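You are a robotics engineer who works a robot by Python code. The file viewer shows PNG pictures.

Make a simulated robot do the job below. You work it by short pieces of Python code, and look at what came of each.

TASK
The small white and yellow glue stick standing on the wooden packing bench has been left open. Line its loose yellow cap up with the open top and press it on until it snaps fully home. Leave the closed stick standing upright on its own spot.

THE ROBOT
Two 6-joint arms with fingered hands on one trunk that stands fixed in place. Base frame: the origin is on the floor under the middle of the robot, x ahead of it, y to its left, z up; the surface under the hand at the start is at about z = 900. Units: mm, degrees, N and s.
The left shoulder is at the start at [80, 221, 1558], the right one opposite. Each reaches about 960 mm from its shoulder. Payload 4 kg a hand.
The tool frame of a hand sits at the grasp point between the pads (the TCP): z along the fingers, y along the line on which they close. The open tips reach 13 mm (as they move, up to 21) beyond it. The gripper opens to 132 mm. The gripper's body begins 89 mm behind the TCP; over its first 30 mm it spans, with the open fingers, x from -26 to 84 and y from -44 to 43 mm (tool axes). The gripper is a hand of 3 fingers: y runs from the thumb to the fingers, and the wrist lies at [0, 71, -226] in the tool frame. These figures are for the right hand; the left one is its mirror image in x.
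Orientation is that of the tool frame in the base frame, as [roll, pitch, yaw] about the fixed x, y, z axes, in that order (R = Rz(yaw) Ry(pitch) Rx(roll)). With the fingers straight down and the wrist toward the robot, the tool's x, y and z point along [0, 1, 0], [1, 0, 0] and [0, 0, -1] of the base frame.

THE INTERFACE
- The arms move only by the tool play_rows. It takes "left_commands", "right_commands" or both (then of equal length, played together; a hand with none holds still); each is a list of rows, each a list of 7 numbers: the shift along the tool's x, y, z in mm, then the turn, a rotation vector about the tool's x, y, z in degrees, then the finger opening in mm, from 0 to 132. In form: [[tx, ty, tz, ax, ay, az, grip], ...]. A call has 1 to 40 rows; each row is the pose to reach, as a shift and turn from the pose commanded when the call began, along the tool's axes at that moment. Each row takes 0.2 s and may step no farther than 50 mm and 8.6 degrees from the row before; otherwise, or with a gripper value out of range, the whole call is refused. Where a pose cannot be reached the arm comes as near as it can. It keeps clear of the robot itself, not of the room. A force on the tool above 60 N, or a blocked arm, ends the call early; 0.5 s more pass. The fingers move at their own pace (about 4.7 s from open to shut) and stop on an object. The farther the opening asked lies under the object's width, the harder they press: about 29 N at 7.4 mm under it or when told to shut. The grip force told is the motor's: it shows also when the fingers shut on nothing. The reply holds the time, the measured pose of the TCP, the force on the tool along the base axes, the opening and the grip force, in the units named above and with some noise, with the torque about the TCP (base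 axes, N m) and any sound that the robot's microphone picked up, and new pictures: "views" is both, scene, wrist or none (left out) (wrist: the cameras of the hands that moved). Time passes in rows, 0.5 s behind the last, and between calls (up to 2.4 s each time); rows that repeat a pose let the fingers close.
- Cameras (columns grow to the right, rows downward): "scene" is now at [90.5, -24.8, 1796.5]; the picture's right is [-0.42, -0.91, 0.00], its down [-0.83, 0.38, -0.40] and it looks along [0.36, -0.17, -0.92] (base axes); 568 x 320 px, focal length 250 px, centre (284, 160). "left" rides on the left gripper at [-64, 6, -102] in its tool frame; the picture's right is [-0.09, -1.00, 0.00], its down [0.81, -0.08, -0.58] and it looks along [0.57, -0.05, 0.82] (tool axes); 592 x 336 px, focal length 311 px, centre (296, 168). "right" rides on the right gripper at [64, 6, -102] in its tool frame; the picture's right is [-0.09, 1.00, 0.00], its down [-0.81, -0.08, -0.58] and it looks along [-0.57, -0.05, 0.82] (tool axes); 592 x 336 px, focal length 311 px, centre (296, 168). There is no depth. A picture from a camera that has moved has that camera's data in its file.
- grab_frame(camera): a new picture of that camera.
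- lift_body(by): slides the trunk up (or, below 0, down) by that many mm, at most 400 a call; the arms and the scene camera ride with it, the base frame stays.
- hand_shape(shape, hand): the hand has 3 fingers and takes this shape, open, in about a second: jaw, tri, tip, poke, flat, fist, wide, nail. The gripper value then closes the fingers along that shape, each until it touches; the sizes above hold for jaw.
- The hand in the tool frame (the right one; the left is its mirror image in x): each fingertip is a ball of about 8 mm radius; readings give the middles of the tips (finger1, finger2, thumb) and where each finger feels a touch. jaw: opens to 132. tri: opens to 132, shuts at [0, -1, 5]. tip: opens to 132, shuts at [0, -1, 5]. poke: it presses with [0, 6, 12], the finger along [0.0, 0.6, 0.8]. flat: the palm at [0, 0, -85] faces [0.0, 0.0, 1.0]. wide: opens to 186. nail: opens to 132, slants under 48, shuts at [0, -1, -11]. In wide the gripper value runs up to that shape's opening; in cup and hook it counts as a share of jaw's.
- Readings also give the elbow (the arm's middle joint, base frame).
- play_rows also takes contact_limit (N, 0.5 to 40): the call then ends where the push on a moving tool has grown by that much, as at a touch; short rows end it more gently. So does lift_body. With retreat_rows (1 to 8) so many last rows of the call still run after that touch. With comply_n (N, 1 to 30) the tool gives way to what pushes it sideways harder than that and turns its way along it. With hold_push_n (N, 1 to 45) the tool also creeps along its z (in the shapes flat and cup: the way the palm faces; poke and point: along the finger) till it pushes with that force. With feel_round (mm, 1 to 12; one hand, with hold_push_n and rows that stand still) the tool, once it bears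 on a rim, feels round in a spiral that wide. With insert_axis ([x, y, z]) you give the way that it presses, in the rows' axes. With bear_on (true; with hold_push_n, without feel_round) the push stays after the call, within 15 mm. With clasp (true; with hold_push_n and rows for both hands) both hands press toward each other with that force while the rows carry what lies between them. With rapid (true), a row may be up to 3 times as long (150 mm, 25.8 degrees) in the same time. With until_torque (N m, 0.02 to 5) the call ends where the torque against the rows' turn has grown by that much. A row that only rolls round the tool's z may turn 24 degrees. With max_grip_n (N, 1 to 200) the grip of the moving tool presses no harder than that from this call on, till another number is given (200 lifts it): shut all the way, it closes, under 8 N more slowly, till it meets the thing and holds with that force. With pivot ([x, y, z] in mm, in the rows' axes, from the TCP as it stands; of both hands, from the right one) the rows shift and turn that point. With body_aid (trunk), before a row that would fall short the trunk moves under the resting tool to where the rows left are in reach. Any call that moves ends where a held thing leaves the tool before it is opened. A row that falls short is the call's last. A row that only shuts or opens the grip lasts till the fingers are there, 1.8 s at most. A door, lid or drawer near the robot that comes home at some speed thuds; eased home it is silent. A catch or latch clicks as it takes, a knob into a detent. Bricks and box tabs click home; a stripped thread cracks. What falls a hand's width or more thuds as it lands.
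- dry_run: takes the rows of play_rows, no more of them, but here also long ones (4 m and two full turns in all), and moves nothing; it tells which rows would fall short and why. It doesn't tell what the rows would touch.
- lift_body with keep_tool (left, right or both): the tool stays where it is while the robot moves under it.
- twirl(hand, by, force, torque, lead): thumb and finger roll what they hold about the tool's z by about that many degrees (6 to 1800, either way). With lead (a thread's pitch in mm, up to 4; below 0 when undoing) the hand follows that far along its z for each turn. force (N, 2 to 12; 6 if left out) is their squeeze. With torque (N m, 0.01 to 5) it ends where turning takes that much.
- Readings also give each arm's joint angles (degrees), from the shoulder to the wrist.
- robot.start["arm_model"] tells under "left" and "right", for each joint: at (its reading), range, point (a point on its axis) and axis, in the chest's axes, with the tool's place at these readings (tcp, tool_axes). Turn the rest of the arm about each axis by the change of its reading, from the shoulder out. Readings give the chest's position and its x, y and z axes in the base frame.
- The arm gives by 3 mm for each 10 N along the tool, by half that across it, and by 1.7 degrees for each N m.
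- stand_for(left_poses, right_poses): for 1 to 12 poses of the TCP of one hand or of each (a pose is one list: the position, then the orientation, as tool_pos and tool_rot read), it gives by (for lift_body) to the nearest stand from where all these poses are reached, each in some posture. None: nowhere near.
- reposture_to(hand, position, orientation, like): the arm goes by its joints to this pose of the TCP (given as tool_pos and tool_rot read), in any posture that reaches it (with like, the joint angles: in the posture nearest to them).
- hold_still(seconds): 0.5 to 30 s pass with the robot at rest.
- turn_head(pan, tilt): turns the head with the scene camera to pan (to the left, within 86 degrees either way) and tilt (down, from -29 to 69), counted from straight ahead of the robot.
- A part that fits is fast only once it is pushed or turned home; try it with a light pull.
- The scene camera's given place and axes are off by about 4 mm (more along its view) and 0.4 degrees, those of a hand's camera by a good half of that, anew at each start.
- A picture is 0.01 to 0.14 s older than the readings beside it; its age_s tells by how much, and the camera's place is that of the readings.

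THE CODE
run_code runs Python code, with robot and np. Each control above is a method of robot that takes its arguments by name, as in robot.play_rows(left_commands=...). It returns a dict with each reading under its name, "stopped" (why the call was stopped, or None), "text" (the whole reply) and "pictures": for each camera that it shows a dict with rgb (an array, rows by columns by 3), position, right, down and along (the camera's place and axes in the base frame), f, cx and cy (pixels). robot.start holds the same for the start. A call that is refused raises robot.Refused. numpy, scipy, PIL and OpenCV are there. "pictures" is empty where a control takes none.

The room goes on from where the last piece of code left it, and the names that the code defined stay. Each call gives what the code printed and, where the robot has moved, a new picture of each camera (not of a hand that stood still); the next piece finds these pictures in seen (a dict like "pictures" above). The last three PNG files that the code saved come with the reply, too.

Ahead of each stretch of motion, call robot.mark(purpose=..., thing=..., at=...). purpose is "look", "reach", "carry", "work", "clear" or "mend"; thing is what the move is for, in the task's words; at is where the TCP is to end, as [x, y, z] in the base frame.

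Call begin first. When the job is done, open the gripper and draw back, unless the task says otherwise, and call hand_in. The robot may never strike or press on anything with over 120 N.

Request:
begin()

```text
The code runs in /workdir/runs/start0.
clock: 0.0
left_tool_pos: [599.7, 220.9, 941.8]
left_tool_rot: [-179.9, 0.0, 90.0]
left_ft_force: [-0.1, -0.5, -0.1]
left_wrist_torque: [0.01, -0.01, -0.02]
left_grip_width: 131.9
left_grasp_force: 0.1
left_shape: jaw
left_fingertips: [[-11.4, 74.1, 5.4], [12.2, 73.4, 5.3], [-0.2, -74.4, 4.3]]
left_joint angles: [0.0, 38.8, 0.0, 37.0, 0.0, -115.8, 0.0]
left_elbow: [344.2, 218.7, 1288.0]
right_tool_pos: [600.4, -221.4, 942.8]
right_tool_rot: [-179.9, 0.0, 90.0]
right_ft_force: [0.5, 0.8, 0.1]
right_wrist_torque: [0.01, -0.03, 0.01]
right_grip_width: 131.8
right_grasp_force: 0.1
right_shape: jaw
right_fingertips: [[11.8, 73.7, 5.8], [-11.8, 73.8, 4.6], [0.2, -75.6, 4.2]]
right_joint angles: [0.0, 38.8, 0.0, 37.3, 0.0, -115.9, 0.0]
right_elbow: [342.6, -221.4, 1288.4]
trunk travel left (down, up): [-811.0, 29.0]
chest position: [5.3, -0.1, 1558.4]
chest axes: [[1.0, 0.0, -0.0036], [0.0, 1.0, 0.0], [0.0036, 0.0, 1.0]]
head pan, tilt: [-24.5, 66.4]
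at 0 s; pictures: scene, right, left
```

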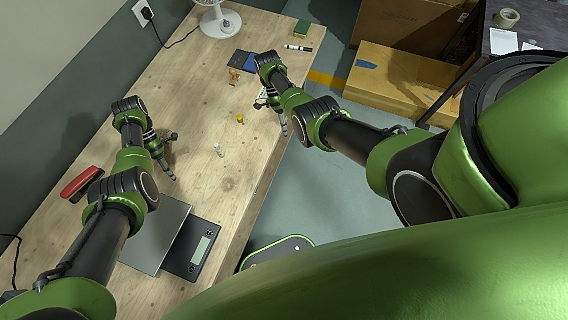

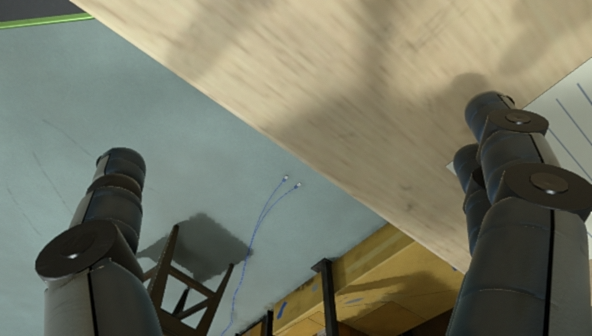

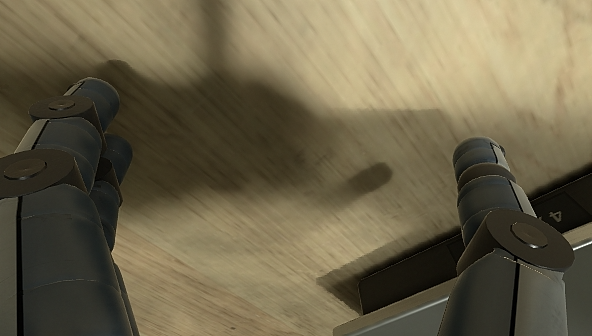

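```python
from PIL import Image
import cv2
print(robot.start.keys())
print(robot.start['arm_model'])
P=robot.start['pictures']
for k,v in P.items():
    print(k,{a:b for a,b in v.items() if a!='rgb'})
def crop(p,box,s,name):
    im=Image.fromarray(np.asarray(p['rgb'] if isinstance(p,dict) else p).astype(np.uint8)).crop(box)
    im=im.resize((im.width*s,im.height*s),Image.BICUBIC); im.save(name)
def ray(p,u,v):
    d=np.array(p['along'])+np.array(p['right'])*(u-p['cx'])/p['f']+np.array(p['down'])*(v-p['cy'])/p['f']
    return np.array(p['position']),d
def onz(p,u,v,z):
    o,d=ray(p,u,v); return o+d*(z-o[2])/d[2]
def proj(p,X):
    d=np.array(X)-np.array(p['position'])
    w=d@np.array(p['along'])
    return np.array([p['cx']+p['f']*(d@np.array(p['right']))/w,p['cy']+p['f']*(d@np.array(p['down']))/w]).T
fr=[robot.grab_frame(camera='scene') for i in range(8)]
print(fr[0].keys(), fr[0]['text'])
S=dict(fr[0]['pictures']['scene'])
S['rgb']=np.mean([f['pictures']['scene']['rgb'] for f in fr],axis=0)
crop(S,(195,100,265,170),14,'a.png')
crop(S,(0,0,400,320),3,'b.png')
```

```text
dict_keys(['stopped', 'text', 'clock', 'left_tool_pos', 'left_tool_rot', 'left_ft_force', 'left_wrist_torque', 'left_grip_width', 'left_grasp_force', 'left_shape', 'left_fingertips', 'left_joint angles', 'left_elbow', 'right_tool_pos', 'right_tool_rot', 'right_ft_force', 'right_wrist_torque', 'right_grip_width', 'right_grasp_force', 'right_shape', 'right_fingertips', 'right_joint angles', 'right_elbow', 'trunk travel left (down, up)', 'chest position', 'chest axes', 'head pan, tilt', 'pictures', 'arm_model'])
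{'left': {'at': [0.0, 38.85, 0.0, 37.03, -0.01, -115.75, 0.0], 'range': [[-107.0, 107.0], [-66.0, 124.0], [0.0, 0.0], [2.0, 147.0], [-164.0, 164.0], [-115.0, 115.0], [-172.0, 172.0]], 'point': [[74.0, 220.8, 104.0], [74.4, 220.8, 0.4], [145.3, 220.8, -87.0], [340.1, 220.8, -266.9], [437.2, 220.8, -330.0], [663.0, 220.8, -386.0], [618.3, 220.8, -439.8]], 'axis': [[-0.0036, 0.0, 1.0], [-0.0001, -1.0, 0.0], [0.0, 0.0, 0.0], [-0.0001, -1.0, 0.0], [-0.9707, 0.0001, 0.2404], [-0.0001, -1.0, -0.0002], [0.6383, -0.0002, 0.7698]], 'slides': [False, False, False, False, False, False, False], 'tcp': [593.6, 220.9, -612.0], 'tool_axes': [[0.0001, 1.0, 0.0003], [1.0, -0.0001, 0.0059], [0.0059, 0.0003, -1.0]]}, 'right': {'at': [0.0, 38.76, 0.0, 37.31, -0.01, -115.94, 0.0], 'range': [[-107.0, 107.0], [-66.0, 124.0], [0.0, 0.0], [2.0, 147.0], [-164.0, 164.0], [-115.0, 115.0], [-172.0, 172.0]], 'point': [[74.0, -220.8, 104.0], [74.4, -220.8, 0.4], [145.2, -220.8, -87.1], [339.8, -220.8, -267.3], [437.1, -220.8, -330.1], [663.0, -220.8, -385.2], [618.3, -220.8, -439.1]], 'axis': [[0.0036, 0.0, -1.0], [0.0, -1.0, 0.0], [0.0, 0.0, 0.0], [0.0, -1.0, 0.0], [0.9715, 0.0, -0.2372], [0.0, -1.0, 0.0001], [-0.6382, -0.0001, -0.7699]], 'slides': [False, False, False, False, False, False, False], 'tcp': [593.6, -220.9, -611.3], 'tool_axes': [[0.0, 1.0, -0.0001], [1.0, 0.0, 0.0059], [0.0059, -0.0001, -1.0]]}}
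scene {'position': array([  90.5,  -24.8, 1796.5]), 'right': array([-0.4154, -0.9097,  0.0015]), 'down': array([-0.8349,  0.3806, -0.3977]), 'along': array([ 0.3612, -0.1664, -0.9175]), 'f': 250.4, 'cx': 284.0, 'cy': 160.0, 'age_s': 0.023}
right {'position': array([ 606. , -156.5, 1043.9]), 'right': array([ 0.9957, -0.093 , -0.0027]), 'down': array([-0.0745, -0.8152,  0.5744]), 'along': array([-0.0556, -0.5716, -0.8187]), 'f': 311.3, 'cx': 296.0, 'cy': 168.0, 'age_s': 0.034}
left {'position': array([ 606.6,  157.8, 1044.3]), 'right': array([-9.957e-01, -9.310e-02,  4.000e-04]), 'down': array([-0.0759,  0.8144,  0.5754]), 'along': array([-0.0538,  0.5728, -0.8179]), 'f': 311.3, 'cx': 296.0, 'cy': 168.0, 'age_s': 0.031}
dict_keys(['stopped', 'text', 'taken', 'pictures']) taken
at 0 s; pictures: a.png, b.png
```

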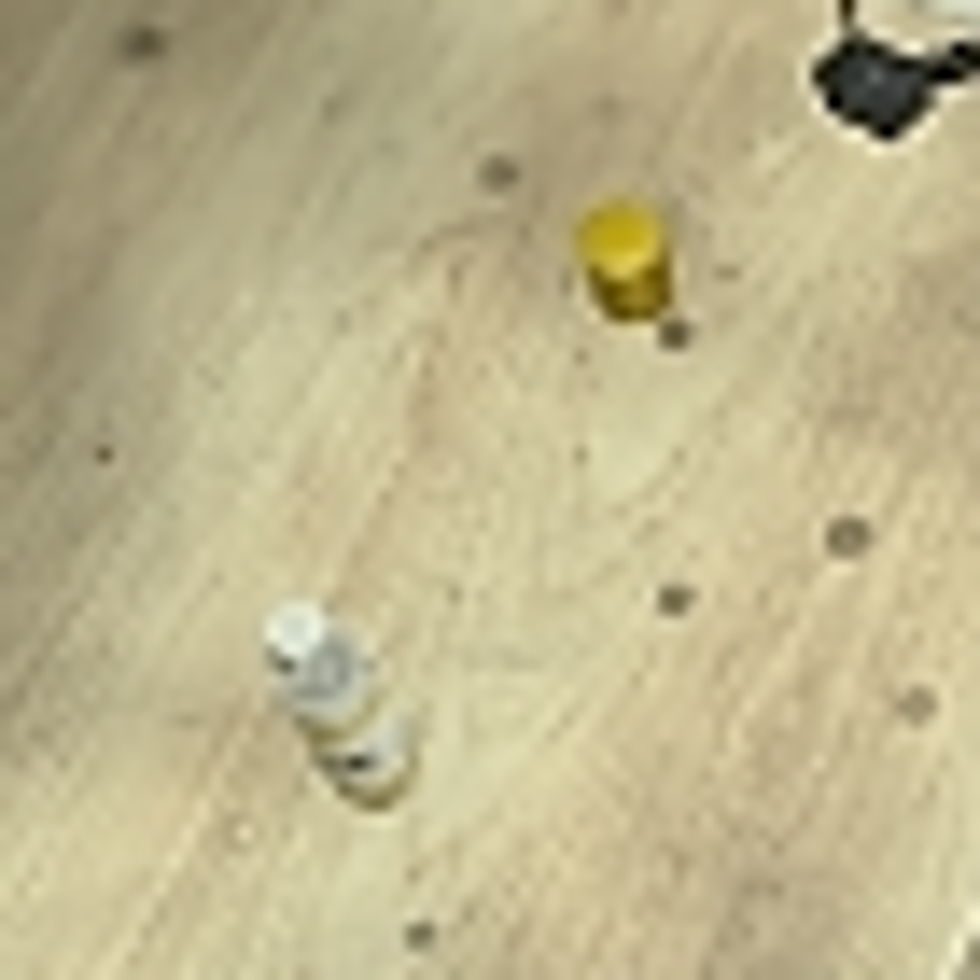

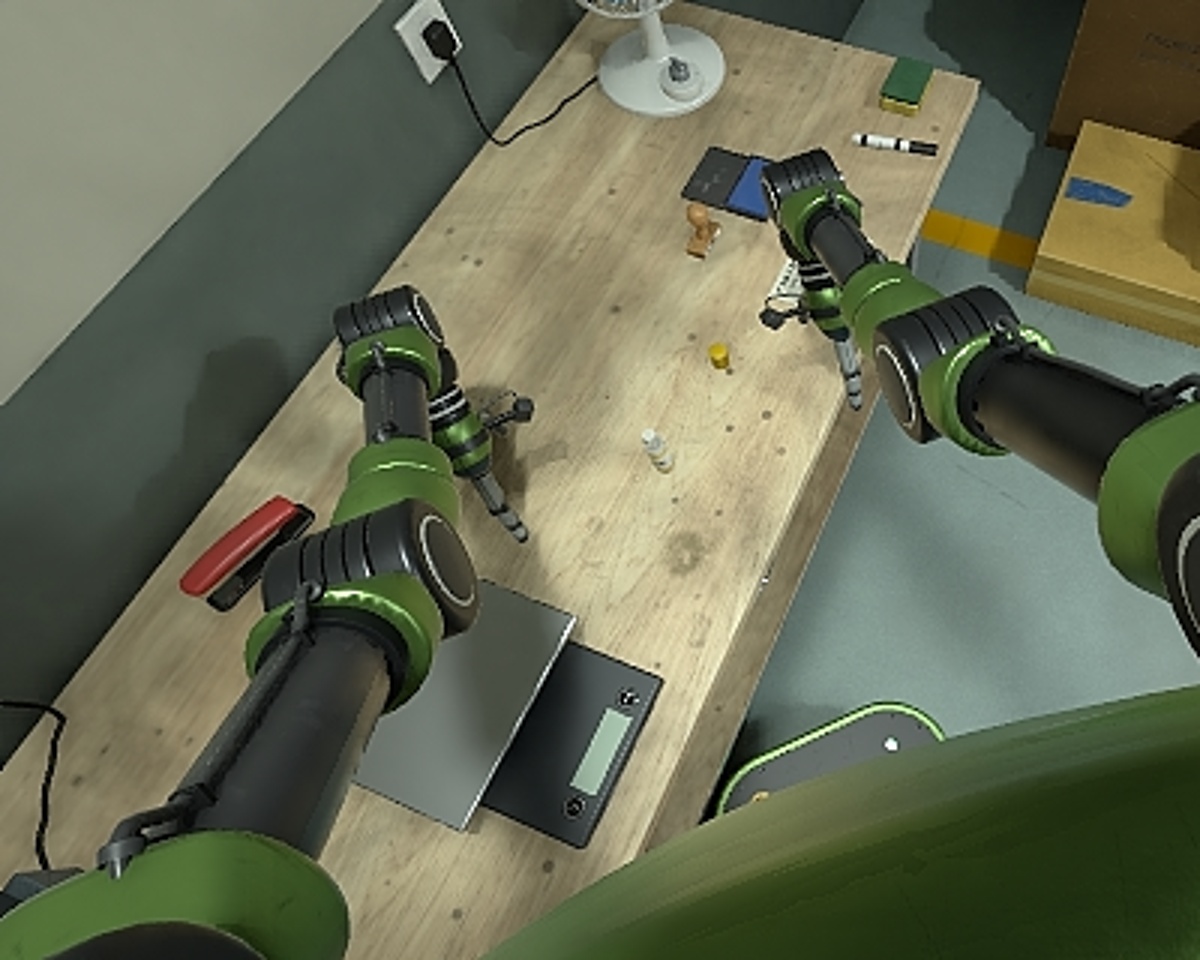

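```python
for z in (880,890,900,910):
    cb=onz(S,240.4,120.6,z); sb=onz(S,221.6,154.8,z)
    print(z,cb,sb)
    for h in (20,25,30,35): print(' cap',h,proj(S,cb+[0,0,h]))
    for h in (60,70,80,90): print(' st',h,proj(S,sb+[0,0,h]))
# bench edge
R0=P['right']
for z in (880,890,900,910):
    print(z,[onz(S,u/3,v/3,z).round(0) for u,v in [(640,850),(740,622),(840,398),(978,82)]],[onz(R0,u,v,z).round(0) for u,v in [(72,0),(466,273)]])
crop(R0,(0,0,592,336),2,'a.png')
```

```text
880 [695.9031095  -97.55606695 880.        ] [576.20521711  27.99115867 880.        ]
 cap 20 [239.63025115 118.01678464]
 cap 25 [239.43795349 117.35835134]
 cap 30 [239.24396608 116.69413231]
 cap 35 [239.04826657 116.02405095]
 st 60 [217.99609005 148.22440626]
 st 70 [217.35809615 147.05419199]
 st 80 [216.70756967 145.86099036]
 st 90 [216.04413768 144.64411733]
890 [689.29751092 -96.76222007 890.        ] [570.90565118  27.41515039 890.        ]
 cap 20 [239.6218012  117.98785175]
 cap 25 [239.42729792 117.32186634]
 cap 30 [239.23106616 116.64996255]
 cap 35 [239.03308277 115.97206116]
 st 60 [217.95424219 148.14764852]
 st 70 [217.30831364 146.96288046]
 st 80 [216.64954556 145.754562  ]
 st 90 [215.97755126 144.5219839 ]
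900 [682.69191235 -95.96837318 900.        ] [565.60608526  26.83914211 900.        ]
 cap 20 [239.61315938 117.95826189]
 cap 25 [239.41639932 117.28454918]
 cap 30 [239.21787069 116.60478085]
 cap 35 [239.01754954 115.91887487]
 st 60 [217.91140551 148.0690771 ]
 st 70 [217.25734312 146.86938986]
 st 80 [216.59012282 145.64556827]
 st 90 [215.90934352 144.39687664]
910 [676.08631377 -95.1745263  910.        ] [560.30651933  26.26313384 910.        ]
 cap 20 [239.60431909 117.92799244]
 cap 25 [239.40524927 117.24637108]
 cap 30 [239.2043694  116.55855201]
 cap 35 [239.00165466 115.86445031]
 st 60 [217.86754455 147.98862693]
 st 70 [217.20514154 146.77364125]
 st 80 [216.52925027 145.53391529]
 st 90 [215.83945452 144.26868559]
880 [array([146., 204., 880.]), array([335.,  13., 880.]), array([ 572., -228.,  880.]), array([1042., -700.,  880.])] [array([ 500., -166.,  880.]), array([ 727., -391.,  880.])]
890 [array([145., 201., 890.]), array([333.,  13., 890.]), array([ 566., -225.,  890.]), array([1032., -693.,  890.])] [array([ 506., -165.,  890.]), array([ 720., -377.,  890.])]
900 [array([145., 199., 900.]), array([330.,  12., 900.]), array([ 561., -223.,  900.]), array([1022., -685.,  900.])] [array([ 513., -165.,  900.]), array([ 712., -363.,  900.])]
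910 [array([144., 196., 910.]), array([327.,  12., 910.]), array([ 556., -221.,  910.]), array([1011., -678.,  910.])] [array([ 519., -164.,  910.]), array([ 705., -348.,  910.])]
at 0 s; pictures: a.png
```

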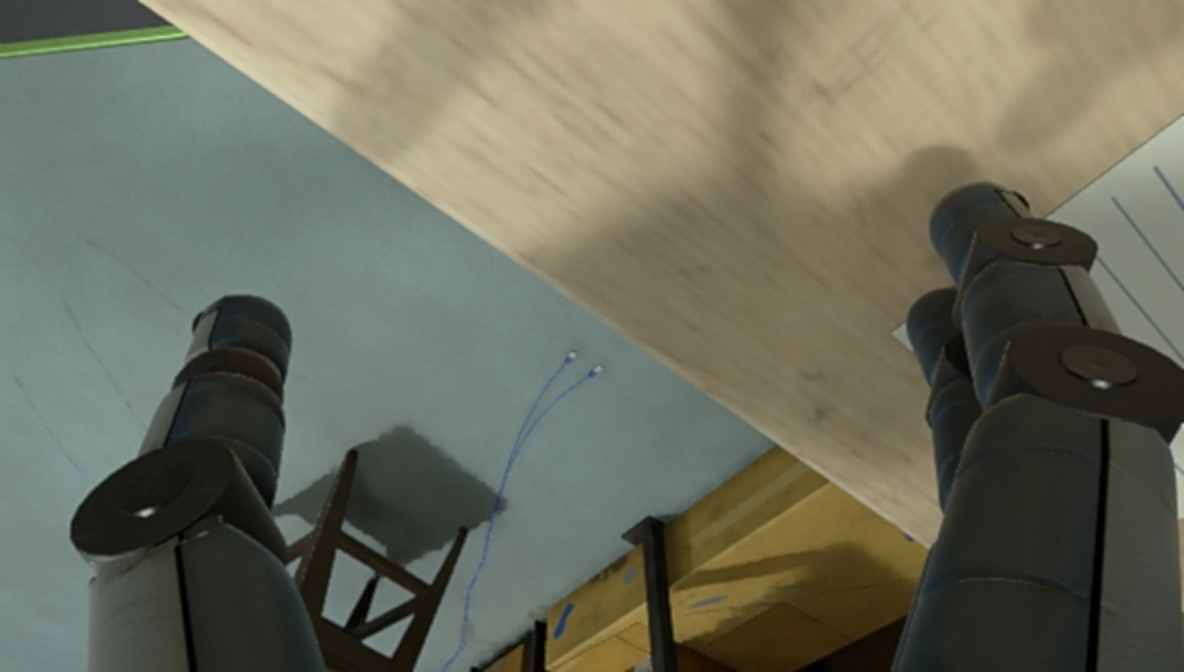

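```python
from scipy.spatial.transform import Rotation as Rot, Slerp
from scipy.optimize import least_squares
AM=robot.start['arm_model']
CP=np.array(robot.start['chest position']); CA=np.array(robot.start['chest axes']).T
def fk(h,q,dz=0):
    m=AM[h]; R=np.eye(3); t=np.zeros(3); pts=[]
    for i in range(7):
        a=np.array(m['axis'][i]); p=np.array(m['point'][i])
        pts.append(CA@(R@p+t)+CP+[0,0,dz])
        if np.linalg.norm(a)<.5: continue
        Ri=Rot.from_rotvec(a/np.linalg.norm(a)*np.radians(q[i]-m['at'][i])).as_matrix()
        t=t+R@(p-Ri@p); R=R@Ri
    return CA@(R@np.array(m['tcp'])+t)+CP+[0,0,dz], CA@R@np.array(m['tool_axes']).T, np.array(pts)
def ik(h,p,R,q0=None,dz=0):
    q0=np.array(AM[h]['at'] if q0 is None else q0,float); idx=[0,1,3,4,5,6]
    def f(x):
        q=q0.copy(); q[idx]=x; pp,RR,_=fk(h,q,dz)
        return np.r_[pp-p,300*Rot.from_matrix(RR@R.T).as_rotvec()]
    s=least_squares(f,q0[idx]); q=q0.copy(); q[idx]=s.x
    return q,np.linalg.norm(s.fun)
def E(r): return Rot.from_euler('xyz',r,degrees=True).as_matrix()
def eul(R): return Rot.from_matrix(R).as_euler('xyz',degrees=True)
def Rdown(yaw): return E([180,0,yaw])
def Rside(az,pit,h='left'):
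    a,p=np.radians([az,pit]); z=np.array([np.cos(a)*np.cos(p),np.sin(a)*np.cos(p),-np.sin(p)])
    y=np.array([-np.sin(a),np.cos(a),0])*(1 if h=='left' else -1)
    return np.c_[np.cross(y,z),y,z]
np.set_printoptions(precision=2,suppress=True,linewidth=160)
print(fk('left',AM['left']['at'])[0])
def track(h,p,R,n=12):
    q=np.array(AM[h]['at']); p0,R0_,_=fk(h,q); sl=Slerp([0,1],Rot.from_matrix([R0_,R])); Q=[]
    for s in np.linspace(0,1,n+1)[1:]:
        q,e=ik(h,p0+(np.array(p)-p0)*s,sl(s).as_matrix(),q); Q.append(q)
    return np.array(Q),e
for yaw in (60,30,0,-20,-40):
    for p in ([683,-96,918],[566,27,1030],[566,27,970]):
        Q,e=track('right',p,Rdown(yaw)); print('R',yaw,p,Q[-1],Q[:,5].min().round(),round(e,2))
for az in (-50,-65,-75,-85):
    for pit in (15,25):
        Q,e=track('left',[566,27,930],Rside(az,pit)); pts=fk('left',Q[-1])[2]
        print('L',az,pit,Q[-1],Q[:,5].min().round(),round(e,2),pts[3],pts[5])
for z in (920,940,960):
    print('scale',z,[onz(S,u/3,v/3,z).round(0) for u,v in [(577,617),(462,828),(485,580),(357,783)]])
print('scale base',[onz(S,u/3,v/3,915).round(0) for u,v in [(663,679),(582,847)]])
print('stapler',[onz(S,u/3,v/3,910).round(0) for u,v in [(310,515),(220,607)]])
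print('stamp',onz(S,702/3,245/3,900))
crop(S,(100,170,240,300),7,'a.png')
```

```text
[596.7  220.8  944.26]
R 60 [683, -96, 918] [ -7.83  51.83   0.    12.1   23.17 -90.94  32.41] -113.0 54.4
R 60 [566, 27, 1030] [ -21.22   34.5     0.     59.28   34.17 -116.89   60.7 ] -123.0 0.0
R 60 [566, 27, 970] [ -21.22   36.54    0.     45.62   31.61 -107.12   53.91] -118.0 0.0
R 30 [683, -96, 918] [ -5.89  50.83   0.    12.1   36.25 -79.78  53.65] -113.0 35.4
R 30 [566, 27, 1030] [ -19.69   28.11    0.     69.88   40.41 -102.74   87.27] -121.0 0.0
R 30 [566, 27, 970] [-19.69  28.83   0.    58.69  39.38 -94.7   80.49] -117.0 0.0
R 0 [683, -96, 918] [ -5.23  49.62   0.    12.11  44.86 -64.47  74.  ] -113.0 11.12
R 0 [566, 27, 1030] [-20.02  21.88   0.    79.62  37.23 -86.4  112.7 ] -119.0 0.0
R 0 [566, 27, 970] [-20.02  21.85   0.    69.66  38.04 -78.48 106.55] -117.0 0.0
R -20 [683, -96, 918] [ -5.76  55.91   0.    -2.92  52.53 -46.83  80.45] -113.0 0.0
R -20 [566, 27, 1030] [-21.43  18.48   0.    84.65  29.76 -76.12 131.22] -119.0 0.0
R -20 [566, 27, 970] [-21.43  18.16   0.    75.11  31.41 -67.62 125.95] -117.0 0.0
R -40 [683, -96, 918] [ -7.22  34.2    0.    40.63  35.32 -49.03 119.74] -113.0 0.0
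R -40 [566, 27, 1030] [-23.71  16.14   0.    88.01  17.85 -68.2  152.45] -118.0 0.0
R -40 [566, 27, 970] [-23.71  15.65   0.    78.68  19.42 -58.89 148.95] -117.0 0.0
L -50 15 [  2.68  15.16   0.    41.84  78.43 -86.82 -23.28] -116.0 0.0 [ 214.18  227.02 1206.5 ] [480.11 239.39 988.39]
L -50 25 [  1.18  11.48   0.    54.63  71.14 -85.92  -7.2 ] -116.0 0.0 [ 191.45  223.02 1198.59] [ 488.77  229.08 1025.35]
L -65 15 [  4.09  33.09   0.    12.1   67.61 -94.68 -37.92] -116.0 8.91 [ 315.56  237.57 1265.05] [530.94 252.9  997.05]
L -65 25 [  2.66  24.52   0.    34.68  63.23 -96.79 -19.17] -116.0 0.0 [ 269.6   229.53 1233.1 ] [ 543.69  242.19 1025.34]
L -75 15 [  3.82  35.41   0.    12.1   60.62 -99.74 -38.3 ] -116.0 29.1 [ 327.31  237.23 1274.87] [ 553.41  252.25 1015.83]
L -75 25 [  2.42  37.48   0.    12.1   55.75 -97.76 -31.34] -116.0 9.04 [ 337.74  231.62 1284.04] [ 573.37  241.53 1033.38]
L -85 15 [   3.04   37.57    0.     12.1    53.99 -104.36  -39.63] -116.0 49.7 [ 338.    234.42 1284.41] [ 573.86  246.88 1034.09]
L -85 25 [   1.54   39.48    0.     12.1    49.3  -102.25  -33.54] -116.0 29.35 [ 347.27  227.88 1293.19] [ 591.6   234.38 1050.9 ]
scale 920 [array([410., 184., 920.]), array([242., 359., 920.]), array([499., 272., 920.]), array([333., 452., 920.])]
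scale 940 [array([403., 179., 940.]), array([238., 350., 940.]), array([490., 265., 940.]), array([327., 441., 940.])]
scale 960 [array([395., 175., 960.]), array([235., 341., 960.]), array([481., 258., 960.]), array([322., 430., 960.])]
scale base [array([301., 116., 915.]), array([172., 250., 915.])]
stapler [array([679., 455., 910.]), array([603., 572., 910.])]
stamp [ 887.5  -142.11  900.  ]
at 0 s; pictures: a.png
```

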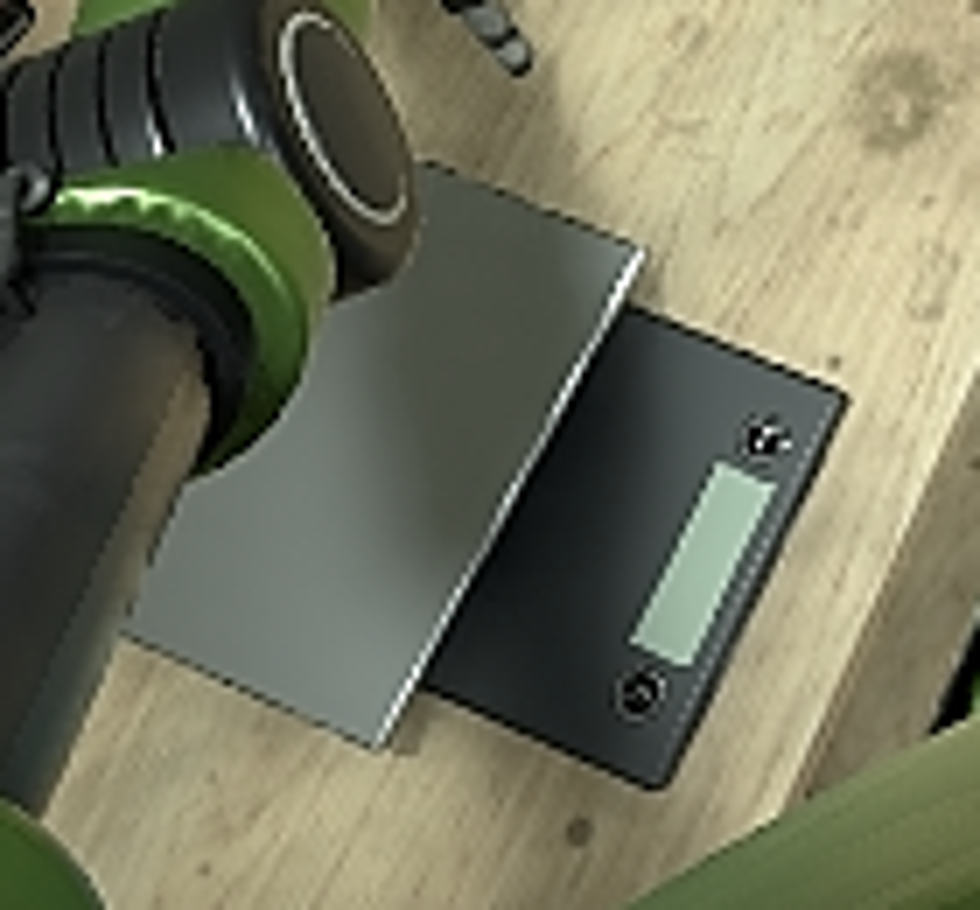

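```python
CMD={'right':(np.array([600.1,-221.0,942.4]),E([-179.95,0,90])),'left':(np.array([600.0,221.0,942.2]),E([-179.95,0,90]))}
def rows_for(h,poses):
    p0,R0_=CMD[h]
    return [[*map(float,R0_.T@(np.array(p)-p0)),*map(float,Rot.from_matrix(R0_.T@R).as_rotvec(degrees=True)),float(g)] for p,R,g in poses]
def ease(n):
    s=np.linspace(0,1,n+1)[1:]; return s*s*(3-2*s)
def bez(pts,s):
    pts=[np.array(p,float) for p in pts]
    while len(pts)>1: pts=[a+(b-a)*s for a,b in zip(pts[:-1],pts[1:])]
    return pts[0]
def path(h,ctrl,R,g,n):
    p0,R0_=CMD[h]; sl=Slerp([0,1],Rot.from_matrix([R0_,R]))
    return [(bez([p0]+list(ctrl),s),sl(min(s,1)).as_matrix(),g) for s in ease(n)]
RG=Rdown(-35)
ps=path('right',[[625,-210,950],[650,-160,1000],[678,-104,995]],RG,60,24)
q=None
for p,R,g in ps:
    q,e=ik('right',p,R,q); print(p,eul(R)[2].round(),q,round(e,1))
print(robot.dry_run(right_commands=rows_for('right',ps+[(np.array([683,-96,955]),RG,60),(np.array([683,-96,912]),RG,60)]))['text'])
```

```text
[ 600.48 -220.83  942.52] 89.0 [   0.06   40.75    0.     33.16    0.4  -113.97    0.6 ] 0.0
[ 601.57 -220.31  942.9 ] 88.0 [   0.23   41.1     0.     32.58    1.56 -113.71    2.34] 0.0
[ 603.31 -219.37  943.61] 85.0 [   0.48   41.6     0.     31.78    3.41 -113.29    5.1 ] 0.0
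[ 605.64 -217.93  944.75] 81.0 [   0.8    42.13    0.     30.98    5.88 -112.75    8.78] 0.0
[ 608.48 -215.88  946.42] 76.0 [   1.15   42.58    0.     30.45    8.88 -112.12   13.29] 0.0
[ 611.79 -213.11  948.7 ] 70.0 [   1.51   42.78    0.     30.48   12.33 -111.44   18.56] 0.0
[ 615.5  -209.56  951.62] 64.0 [   1.84   42.63    0.     31.3    16.14 -110.7    24.55] 0.0
[ 619.54 -205.16  955.16] 58.0 [   2.11   42.09    0.     32.94   20.16 -109.82   31.2 ] 0.0
[ 623.86 -199.89  959.26] 50.0 [   2.29   41.21    0.     35.32   24.25 -108.64   38.41] 0.0
[ 628.4  -193.79  963.79] 43.0 [   2.36   40.07    0.     38.21   28.2  -107.02   46.04] 0.0
[ 633.09 -186.91  968.58] 35.0 [   2.29   38.76    0.     41.41   31.81 -104.84   53.88] 0.0
[ 637.89 -179.38  973.42] 28.0 [   2.05   37.39    0.     44.71   34.88 -102.07   61.78] 0.0
[ 642.72 -171.31  978.13] 20.0 [  1.66  36.01   0.    47.94  37.28 -98.77  69.57] 0.0
[ 647.52 -162.89  982.48] 12.0 [  1.1   34.69   0.    50.96  38.94 -95.04  77.13] 0.0
[ 652.23 -154.31  986.31] 5.0 [  0.39  33.49   0.    53.67  39.83 -91.01  84.4 ] 0.0
[ 656.78 -145.77  989.5 ] -3.0 [ -0.45  32.44   0.    55.99  40.01 -86.86  91.33] 0.0
[ 661.09 -137.49  991.96] -9.0 [ -1.37  31.56   0.    57.88  39.55 -82.75  97.86] 0.0
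[ 665.08 -129.68  993.69] -15.0 [ -2.33  30.87   0.    59.32  38.6  -78.83 103.94] 0.0
[ 668.69 -122.56  994.74] -21.0 [ -3.28  30.35   0.    60.35  37.3  -75.26 109.49] 0.0
[ 671.83 -116.33  995.25] -26.0 [ -4.16  30.     0.    61.02  35.83 -72.15 114.4 ] 0.0
[ 674.41 -111.18  995.35] -30.0 [ -4.92  29.78   0.    61.4   34.39 -69.6  118.53] 0.0
[ 676.35 -107.3   995.23] -33.0 [ -5.52  29.66   0.    61.57  33.16 -67.7  121.69] 0.0
[ 677.57 -104.85  995.07] -34.0 [ -5.9   29.6    0.    61.64  32.33 -66.51 123.71] 0.0
[ 678. -104.  995.] -35.0 [ -6.03  29.59   0.    61.65  32.03 -66.1  124.42] 0.0
every row is in reach
right fingertips at the last pose, as now bent (base frame): [[649.0, -163.0, 909.0], [629.0, -150.0, 909.0], [724.0, -34.0, 910.0]]
at 0 s; pictures: scene
```

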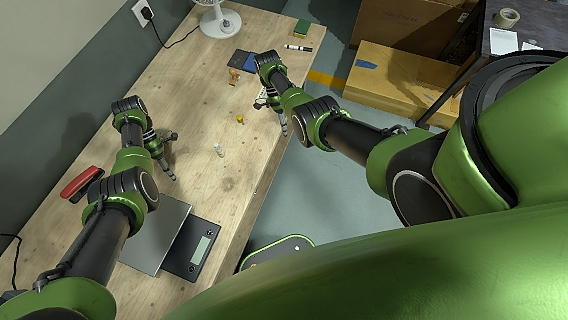

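```python
LOG=[]
def play(right=None,left=None,**kw):
    a={}
    if right: a['right_commands']=rows_for('right',right)
    if left: a['left_commands']=rows_for('left',left)
    r=robot.play_rows(**a,**kw); LOG.append(r)
    for h,ps_ in (('right',right),('left',left)):
        if ps_:
            if r['stopped'] or 'hold_push_n' in kw: CMD[h]=(np.array(r[h+'_tool_pos']),ps_[-1][1])
            else: CMD[h]=(np.array(ps_[-1][0],float),ps_[-1][1])
    print(r['text']); return r
def snap(cam,n=8):
    fr=[robot.grab_frame(camera=cam)['pictures'][cam] for i in range(n)]
    o=dict(fr[0])
    for k in ('rgb','position','right','down','along'): o[k]=np.mean([np.array(f[k],float) for f in fr],axis=0)
    o['sd']=np.std([f['position'] for f in fr],axis=0)
    return o
robot.mark(purpose='reach',thing='yellow cap',at=[678,-104,995])
r=play(right=ps)
V1=snap('right'); print({k:v for k,v in V1.items() if k!='rgb'})
crop(V1,(0,0,592,336),2,'a.png')
```

```text
clock: 5.8
left_tool_pos: [599.4, 220.9, 941.4]
left_tool_rot: [-179.8, 0.0, 90.0]
left_ft_force: [-0.3, -1.3, -0.2]
left_wrist_torque: [-0.01, 0.0, -0.02]
left_grip_width: 131.9
left_grasp_force: 0.2
left_shape: jaw
left_fingertips: [[-11.4, 74.1, 5.4], [12.2, 73.4, 5.3], [-0.2, -74.4, 4.3]]
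left_joint angles: [0.0, 38.9, 0.0, 36.8, 0.0, -115.7, 0.0]
left_elbow: [344.2, 218.7, 1288.0]
right_tool_pos: [677.4, -104.2, 996.1]
right_tool_rot: [180.0, 0.0, -34.8]
right_ft_force: [0.3, -0.6, -0.7]
right_wrist_torque: [-0.03, -0.05, 0.01]
right_grip_width: 59.2
right_grasp_force: 0.1
right_shape: jaw
right_fingertips: [[12.0, 38.1, 5.4], [-12.0, 38.0, 5.3], [-0.5, -39.5, 3.5]]
right_joint angles: [-6.1, 28.6, 0.0, 64.0, 31.7, -67.2, 125.0]
right_elbow: [292.6, -197.5, 1248.3]
right joints allow a turn about the tool's z of: [30.0, -70.0]
trunk travel left (down, up): [-811.0, 29.0]
chest position: [5.1, 0.2, 1558.4]
chest axes: [[1.0, 0.0, -0.0035], [0.0, 1.0, -0.0002], [0.0035, 0.0002, 1.0]]
head pan, tilt: [-24.5, 66.4]
{'position': array([ 725. , -144.4, 1097.4]), 'right': array([-0.64, -0.76,  0.  ]), 'down': array([-0.62,  0.53,  0.58]), 'along': array([-0.44,  0.37, -0.82]), 'f': 311.3, 'cx': 296.0, 'cy': 168.0, 'age_s': 0.034, 'sd': array([0., 0., 0.])}
at 6 s; pictures: scene, right, a.png
```

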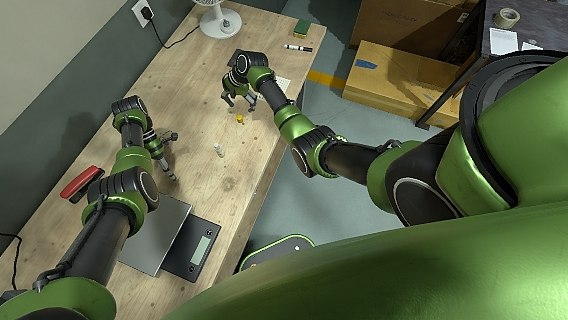

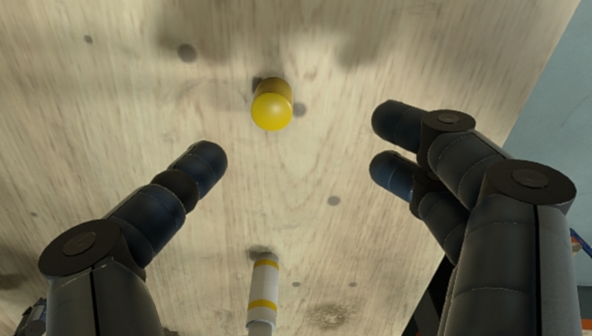

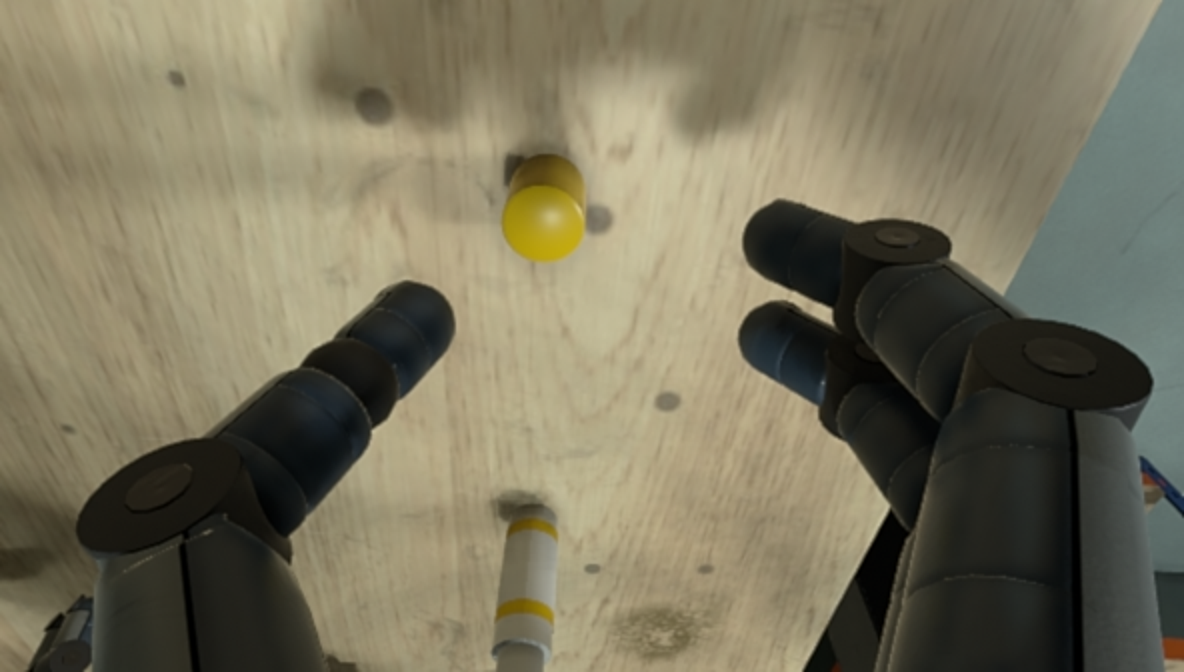

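```python
def tri(obs):
    A=np.zeros((3,3)); b=np.zeros(3)
    for p,u,v in obs:
        o,d=ray(p,u,v); d=d/np.linalg.norm(d); M=np.eye(3)-np.outer(d,d); w=1/np.linalg.norm(o-[620,-40,900])**2
        A+=w*M; b+=w*M@o
    X=np.linalg.solve(A,b); return X,[(proj(p,X)-[u,v]).round(1) for p,u,v in obs]
for (a,b),(c,d) in [((498,173),(373,105)),((143,43),(177,78)),((674,333),(598,219)),((674,599),(667,401)),((420,934),(592,569))]:
    print(tri([(S,195+a/14,100+b/14),(V1,c/2,d/2)]))
crop(V1,(235,65,315,145),12,'a.png')
crop(V1,(220,236,310,336),10,'b.png')
S2=snap('scene'); crop(S2,(190,40,320,170),7,'c.png')
```

```text
(array([727.71, -68.34, 919.17]), [array([-1. , -0.3]), array([ 0.4, -0.1])])
(array([772.  , -21.54, 904.55]), [array([11.1,  6.8]), array([-5.8,  0.2])])
(array([658.84, -92.46, 912.59]), [array([-2., -0.]), array([ 0.6, -0.3])])
(array([578.88, -61.84, 908.27]), [array([-1.9, -0. ]), array([ 0.5, -0.2])])
(array([511.43,  34.63, 906.95]), [array([-1.2, -0.2]), array([ 0.2, -0.1])])
at 6 s; pictures: a.png, b.png, c.png
```

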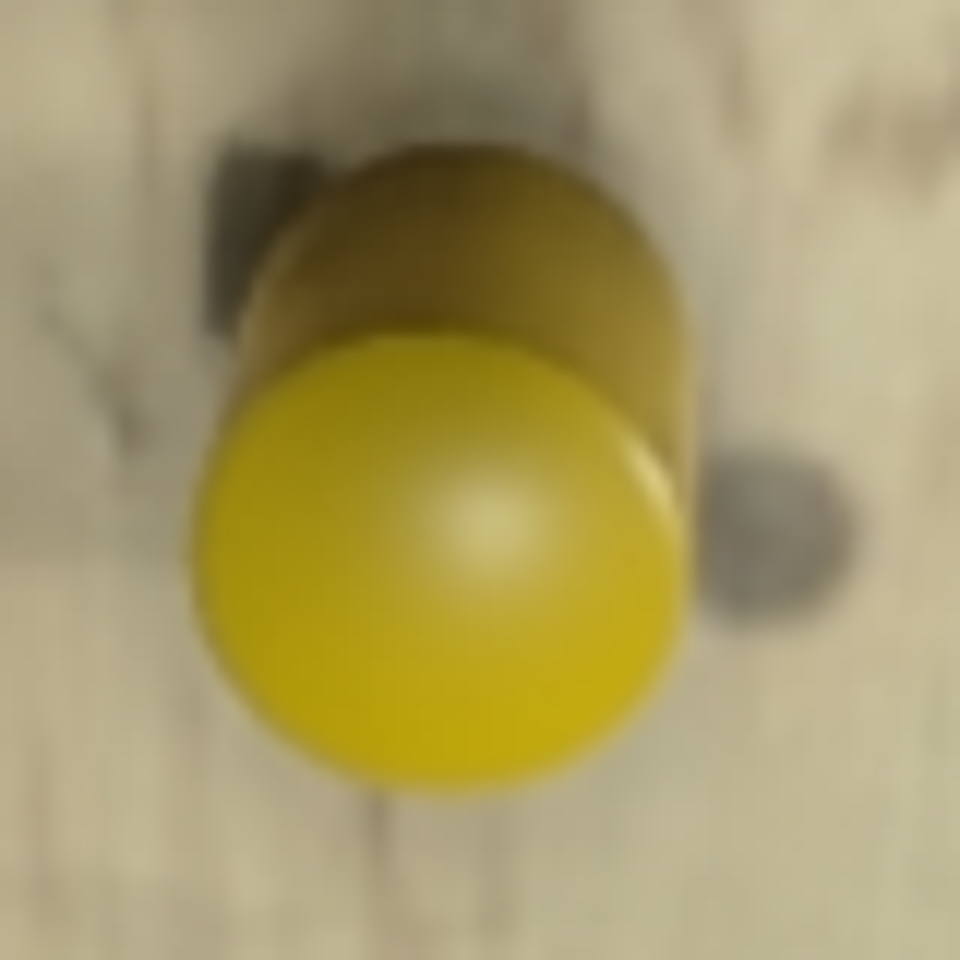

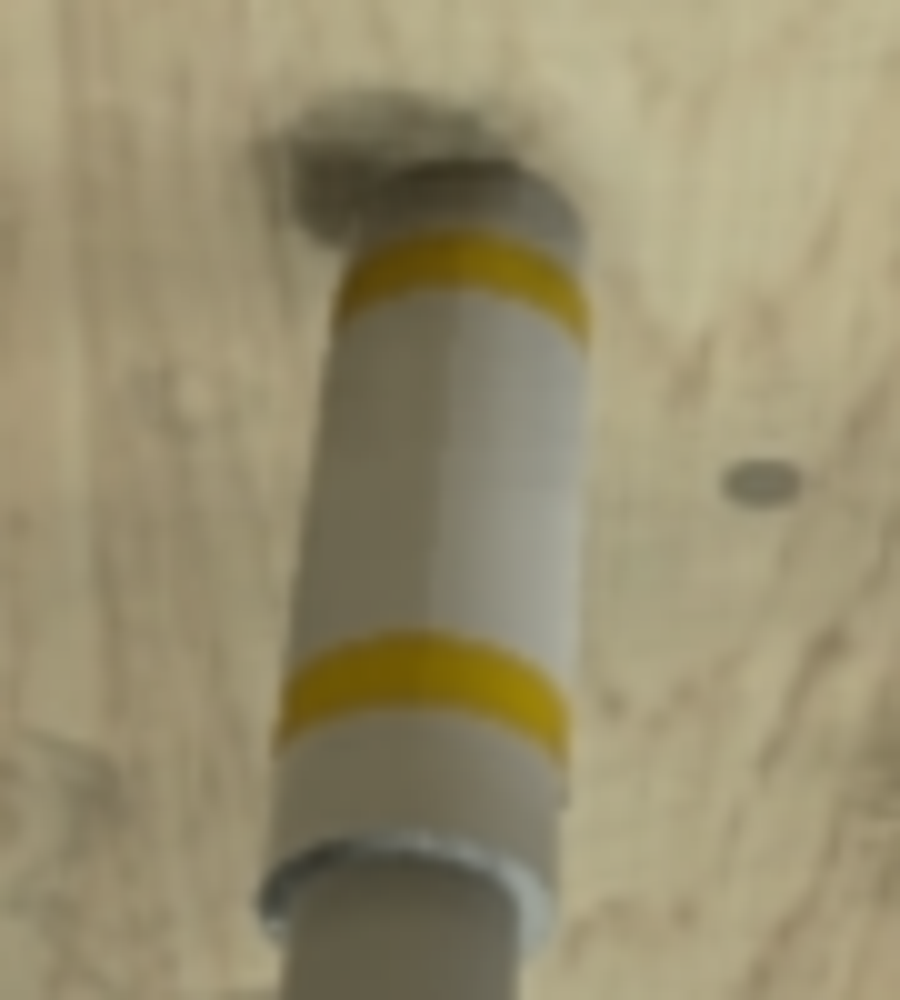

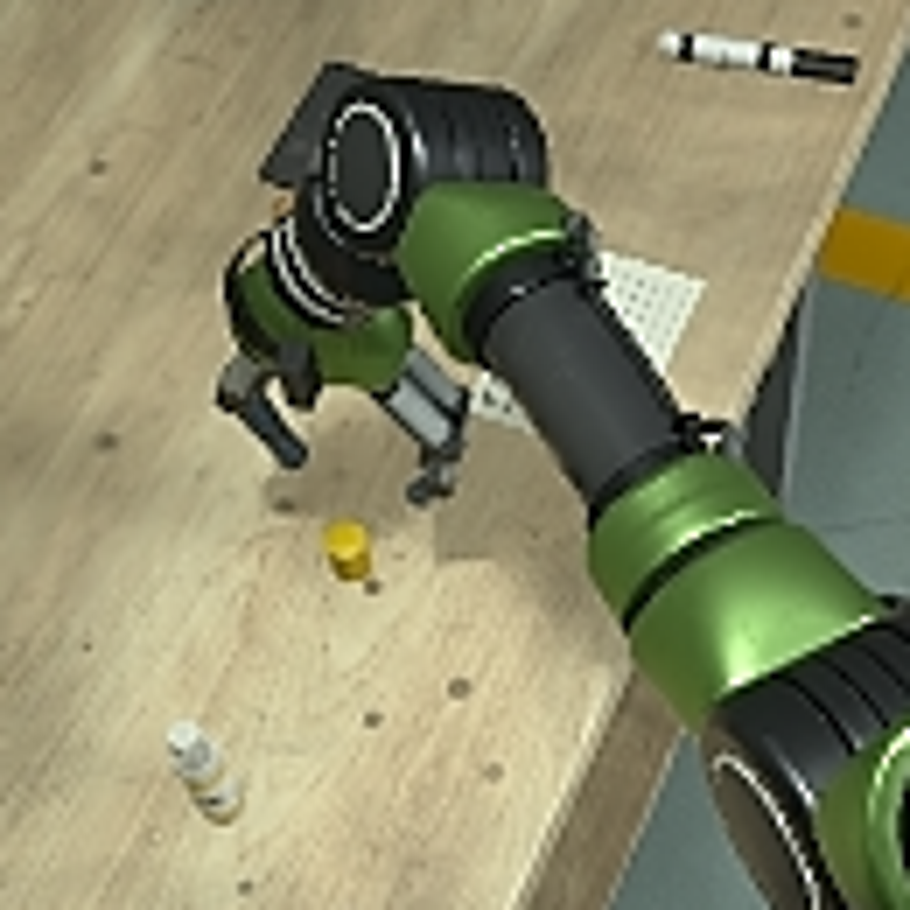

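```python
from scipy.ndimage import map_coordinates
def samp(p,uv):
    uv=np.asarray(uv); return np.stack([map_coordinates(np.asarray(p['rgb'],float)[...,c],[uv[...,1]-.5,uv[...,0]-.5],order=3,mode='nearest') for c in range(3)],-1)
def circ(c,r,ang):
    a=np.radians(ang); return np.array(c)+r*np.c_[np.cos(a),np.sin(a),0*a]
def arc_edges(p,c,r,a0,a1,n=24,w=2.5):
    # angles counted from the side facing the camera
    d=np.array(p['position'])-c; az=np.degrees(np.arctan2(d[1],d[0])); an=az+np.linspace(a0,a1,n)
    uv=proj(p,circ(c,r,an)); t=proj(p,circ(c,r,an+1))-uv; t/=np.linalg.norm(t,axis=1)[:,None]; nn=np.c_[t[:,1],-t[:,0]]
    return snap_edges(p,uv,nn,w)
def snap_edges(p,uv,nn,w):
    s=np.arange(-w,w+.01,.05); pr=samp(p,uv[:,None]+nn[:,None]*s[None,:,None])
    g=np.linalg.norm(np.gradient(pr,axis=1),axis=2); k=g.argmax(1); ok=(k>1)&(k<len(s)-2)
    return (uv+nn*s[k][:,None])[ok]
def res_circ(p,uv,c,r):
    an=np.arange(0,360,1.); C=proj(p,circ(c,r,an)); T=np.roll(C,-1,0)-np.roll(C,1,0); T/=np.linalg.norm(T,axis=1)[:,None]
    k=np.linalg.norm(uv[:,None]-C[None],axis=2).argmin(1); d=uv-C[k]; return d[:,0]*T[k,1]-d[:,1]*T[k,0]
def draw(p,box,s,name,curves=(),pts=()):
    im=np.array(Image.fromarray(np.asarray(p['rgb']).astype(np.uint8)).crop(box).resize(((box[2]-box[0])*s,(box[3]-box[1])*s),Image.BICUBIC))
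    for C in curves:
        cv2.polylines(im,[((proj(p,C)-box[:2])*s).round().astype(np.int32)],False,(255,0,0),1,cv2.LINE_AA)
    for U in pts:
        for u in U: cv2.circle(im,tuple(int(x) for x in ((u-box[:2])*s).round()),2,(0,0,255),-1)
    Image.fromarray(im).save(name)
ALL=np.arange(0,361,5.)
ct=onz(V1,235+443/12,65+565/12,927)
e1t=arc_edges(V1,ct,11.8,-180,175,48); e1b=arc_edges(V1,ct-[0,0,27],11.8,-80,80,24)
for z0 in (895,900,905):
    s=least_squares(lambda x:np.r_[res_circ(V1,e1t,[x[0],x[1],x[2]],x[3]),res_circ(V1,e1b,[x[0],x[1],z0],x[3])],[*ct,11.8],loss='soft_l1',f_scale=.3)
    print(z0,s.x,s.fun.std())
x=s.x
draw(V1,(235,65,315,145),12,'a.png',[circ(x[:3],x[3],ALL),circ([x[0],x[1],z0],x[3],ALL)],[e1t,e1b])
pr,Rr=np.array(r['right_tool_pos']),E(r['right_tool_rot'])
tips=[pr+Rr@np.array(t) for t in r['right_fingertips']]
def ball(p,c,rad):
    d=c-p['position']; d/=np.linalg.norm(d); a=np.cross(d,p['down']); a/=np.linalg.norm(a); b=np.cross(d,a); t=np.radians(ALL)
    return c+rad*(np.outer(np.cos(t),a)+np.outer(np.sin(t),b))
draw(V1,(150,80,450,230),4,'b.png',[ball(V1,t,8) for t in tips])
```

```text
895 [671.88 -80.81 922.85  12.6 ] 0.3246023892538481
900 [673.19 -82.38 927.16  12.29] 0.32460239014253756
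905 [674.51 -83.95 931.47  11.98] 0.3246023899872099
at 6 s; pictures: a.png, b.png
```

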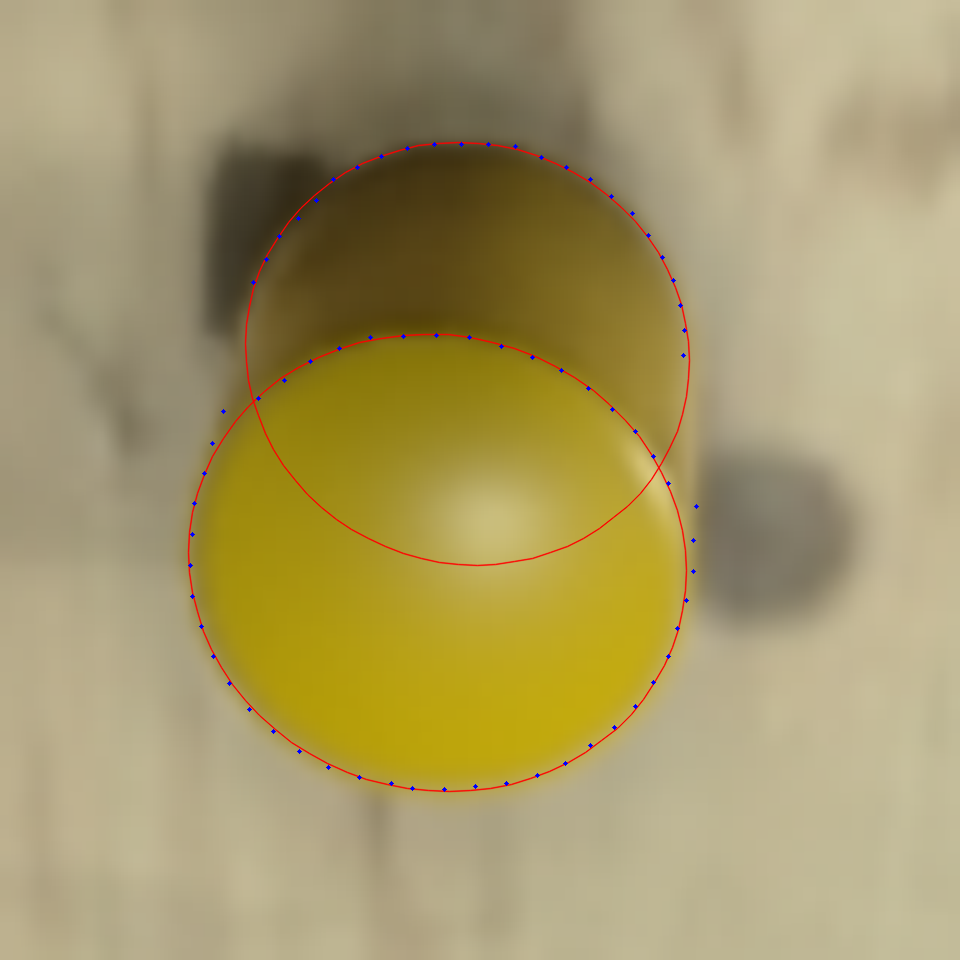

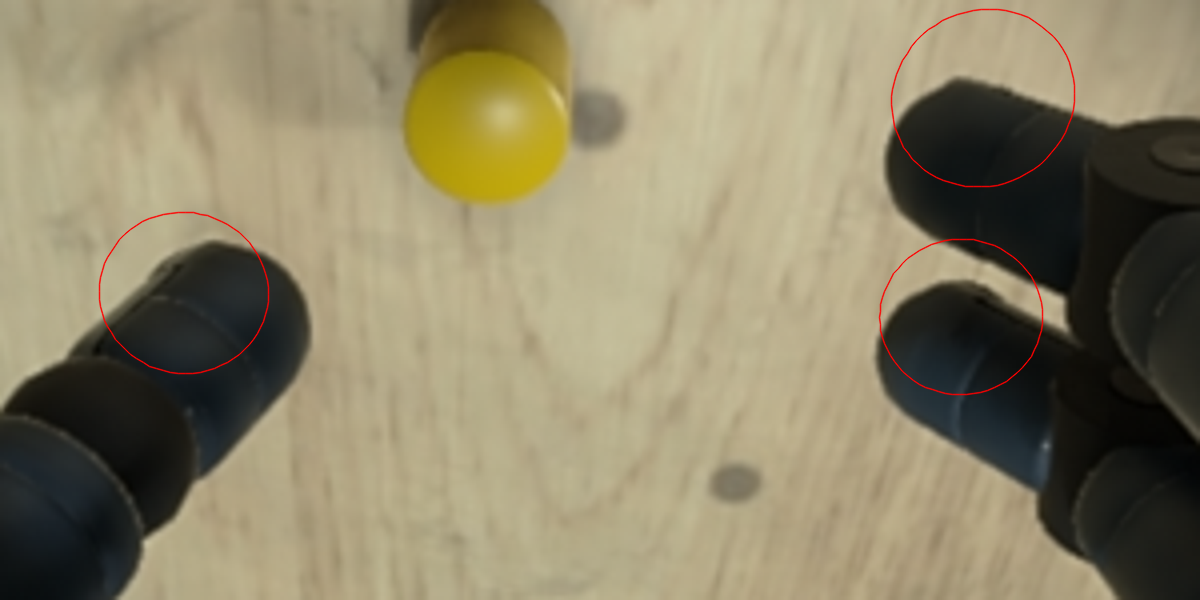

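```python
def tipsof(r,h): 
    return [np.array(r[h+'_tool_pos'])+E(r[h+'_tool_rot'])@np.array(t) for t in r[h+'_fingertips']]
def bright(p,g=.55):
    o=dict(p); o['rgb']=255*(np.asarray(p['rgb'],float)/255)**g; return o
draw(bright(R0),(20,60,592,260),3,'a.png',[ball(R0,t,8) for t in tipsof(robot.start,'right')])
L0=snap('left')
draw(bright(L0),(0,40,572,240),3,'b.png',[ball(L0,t,8) for t in tipsof(r,'left')])
draw(bright(V1),(20,80,592,336),3,'c.png',[ball(V1,t,8) for t in tips])
print(Rr.T@(V1['position']-pr), Rr.T@V1['right'],Rr.T@V1['down'],Rr.T@V1['along'])
print(r['pictures'].keys(), seen['right']['position'])
```

```text
[  62.03    5.84 -101.3 ] [-0.09  1.   -0.  ] [-0.81 -0.08 -0.58] [-0.57 -0.05  0.82]
dict_keys([]) [ 725.  -144.4 1097.4]
at 6 s; pictures: a.png, b.png, c.png
```

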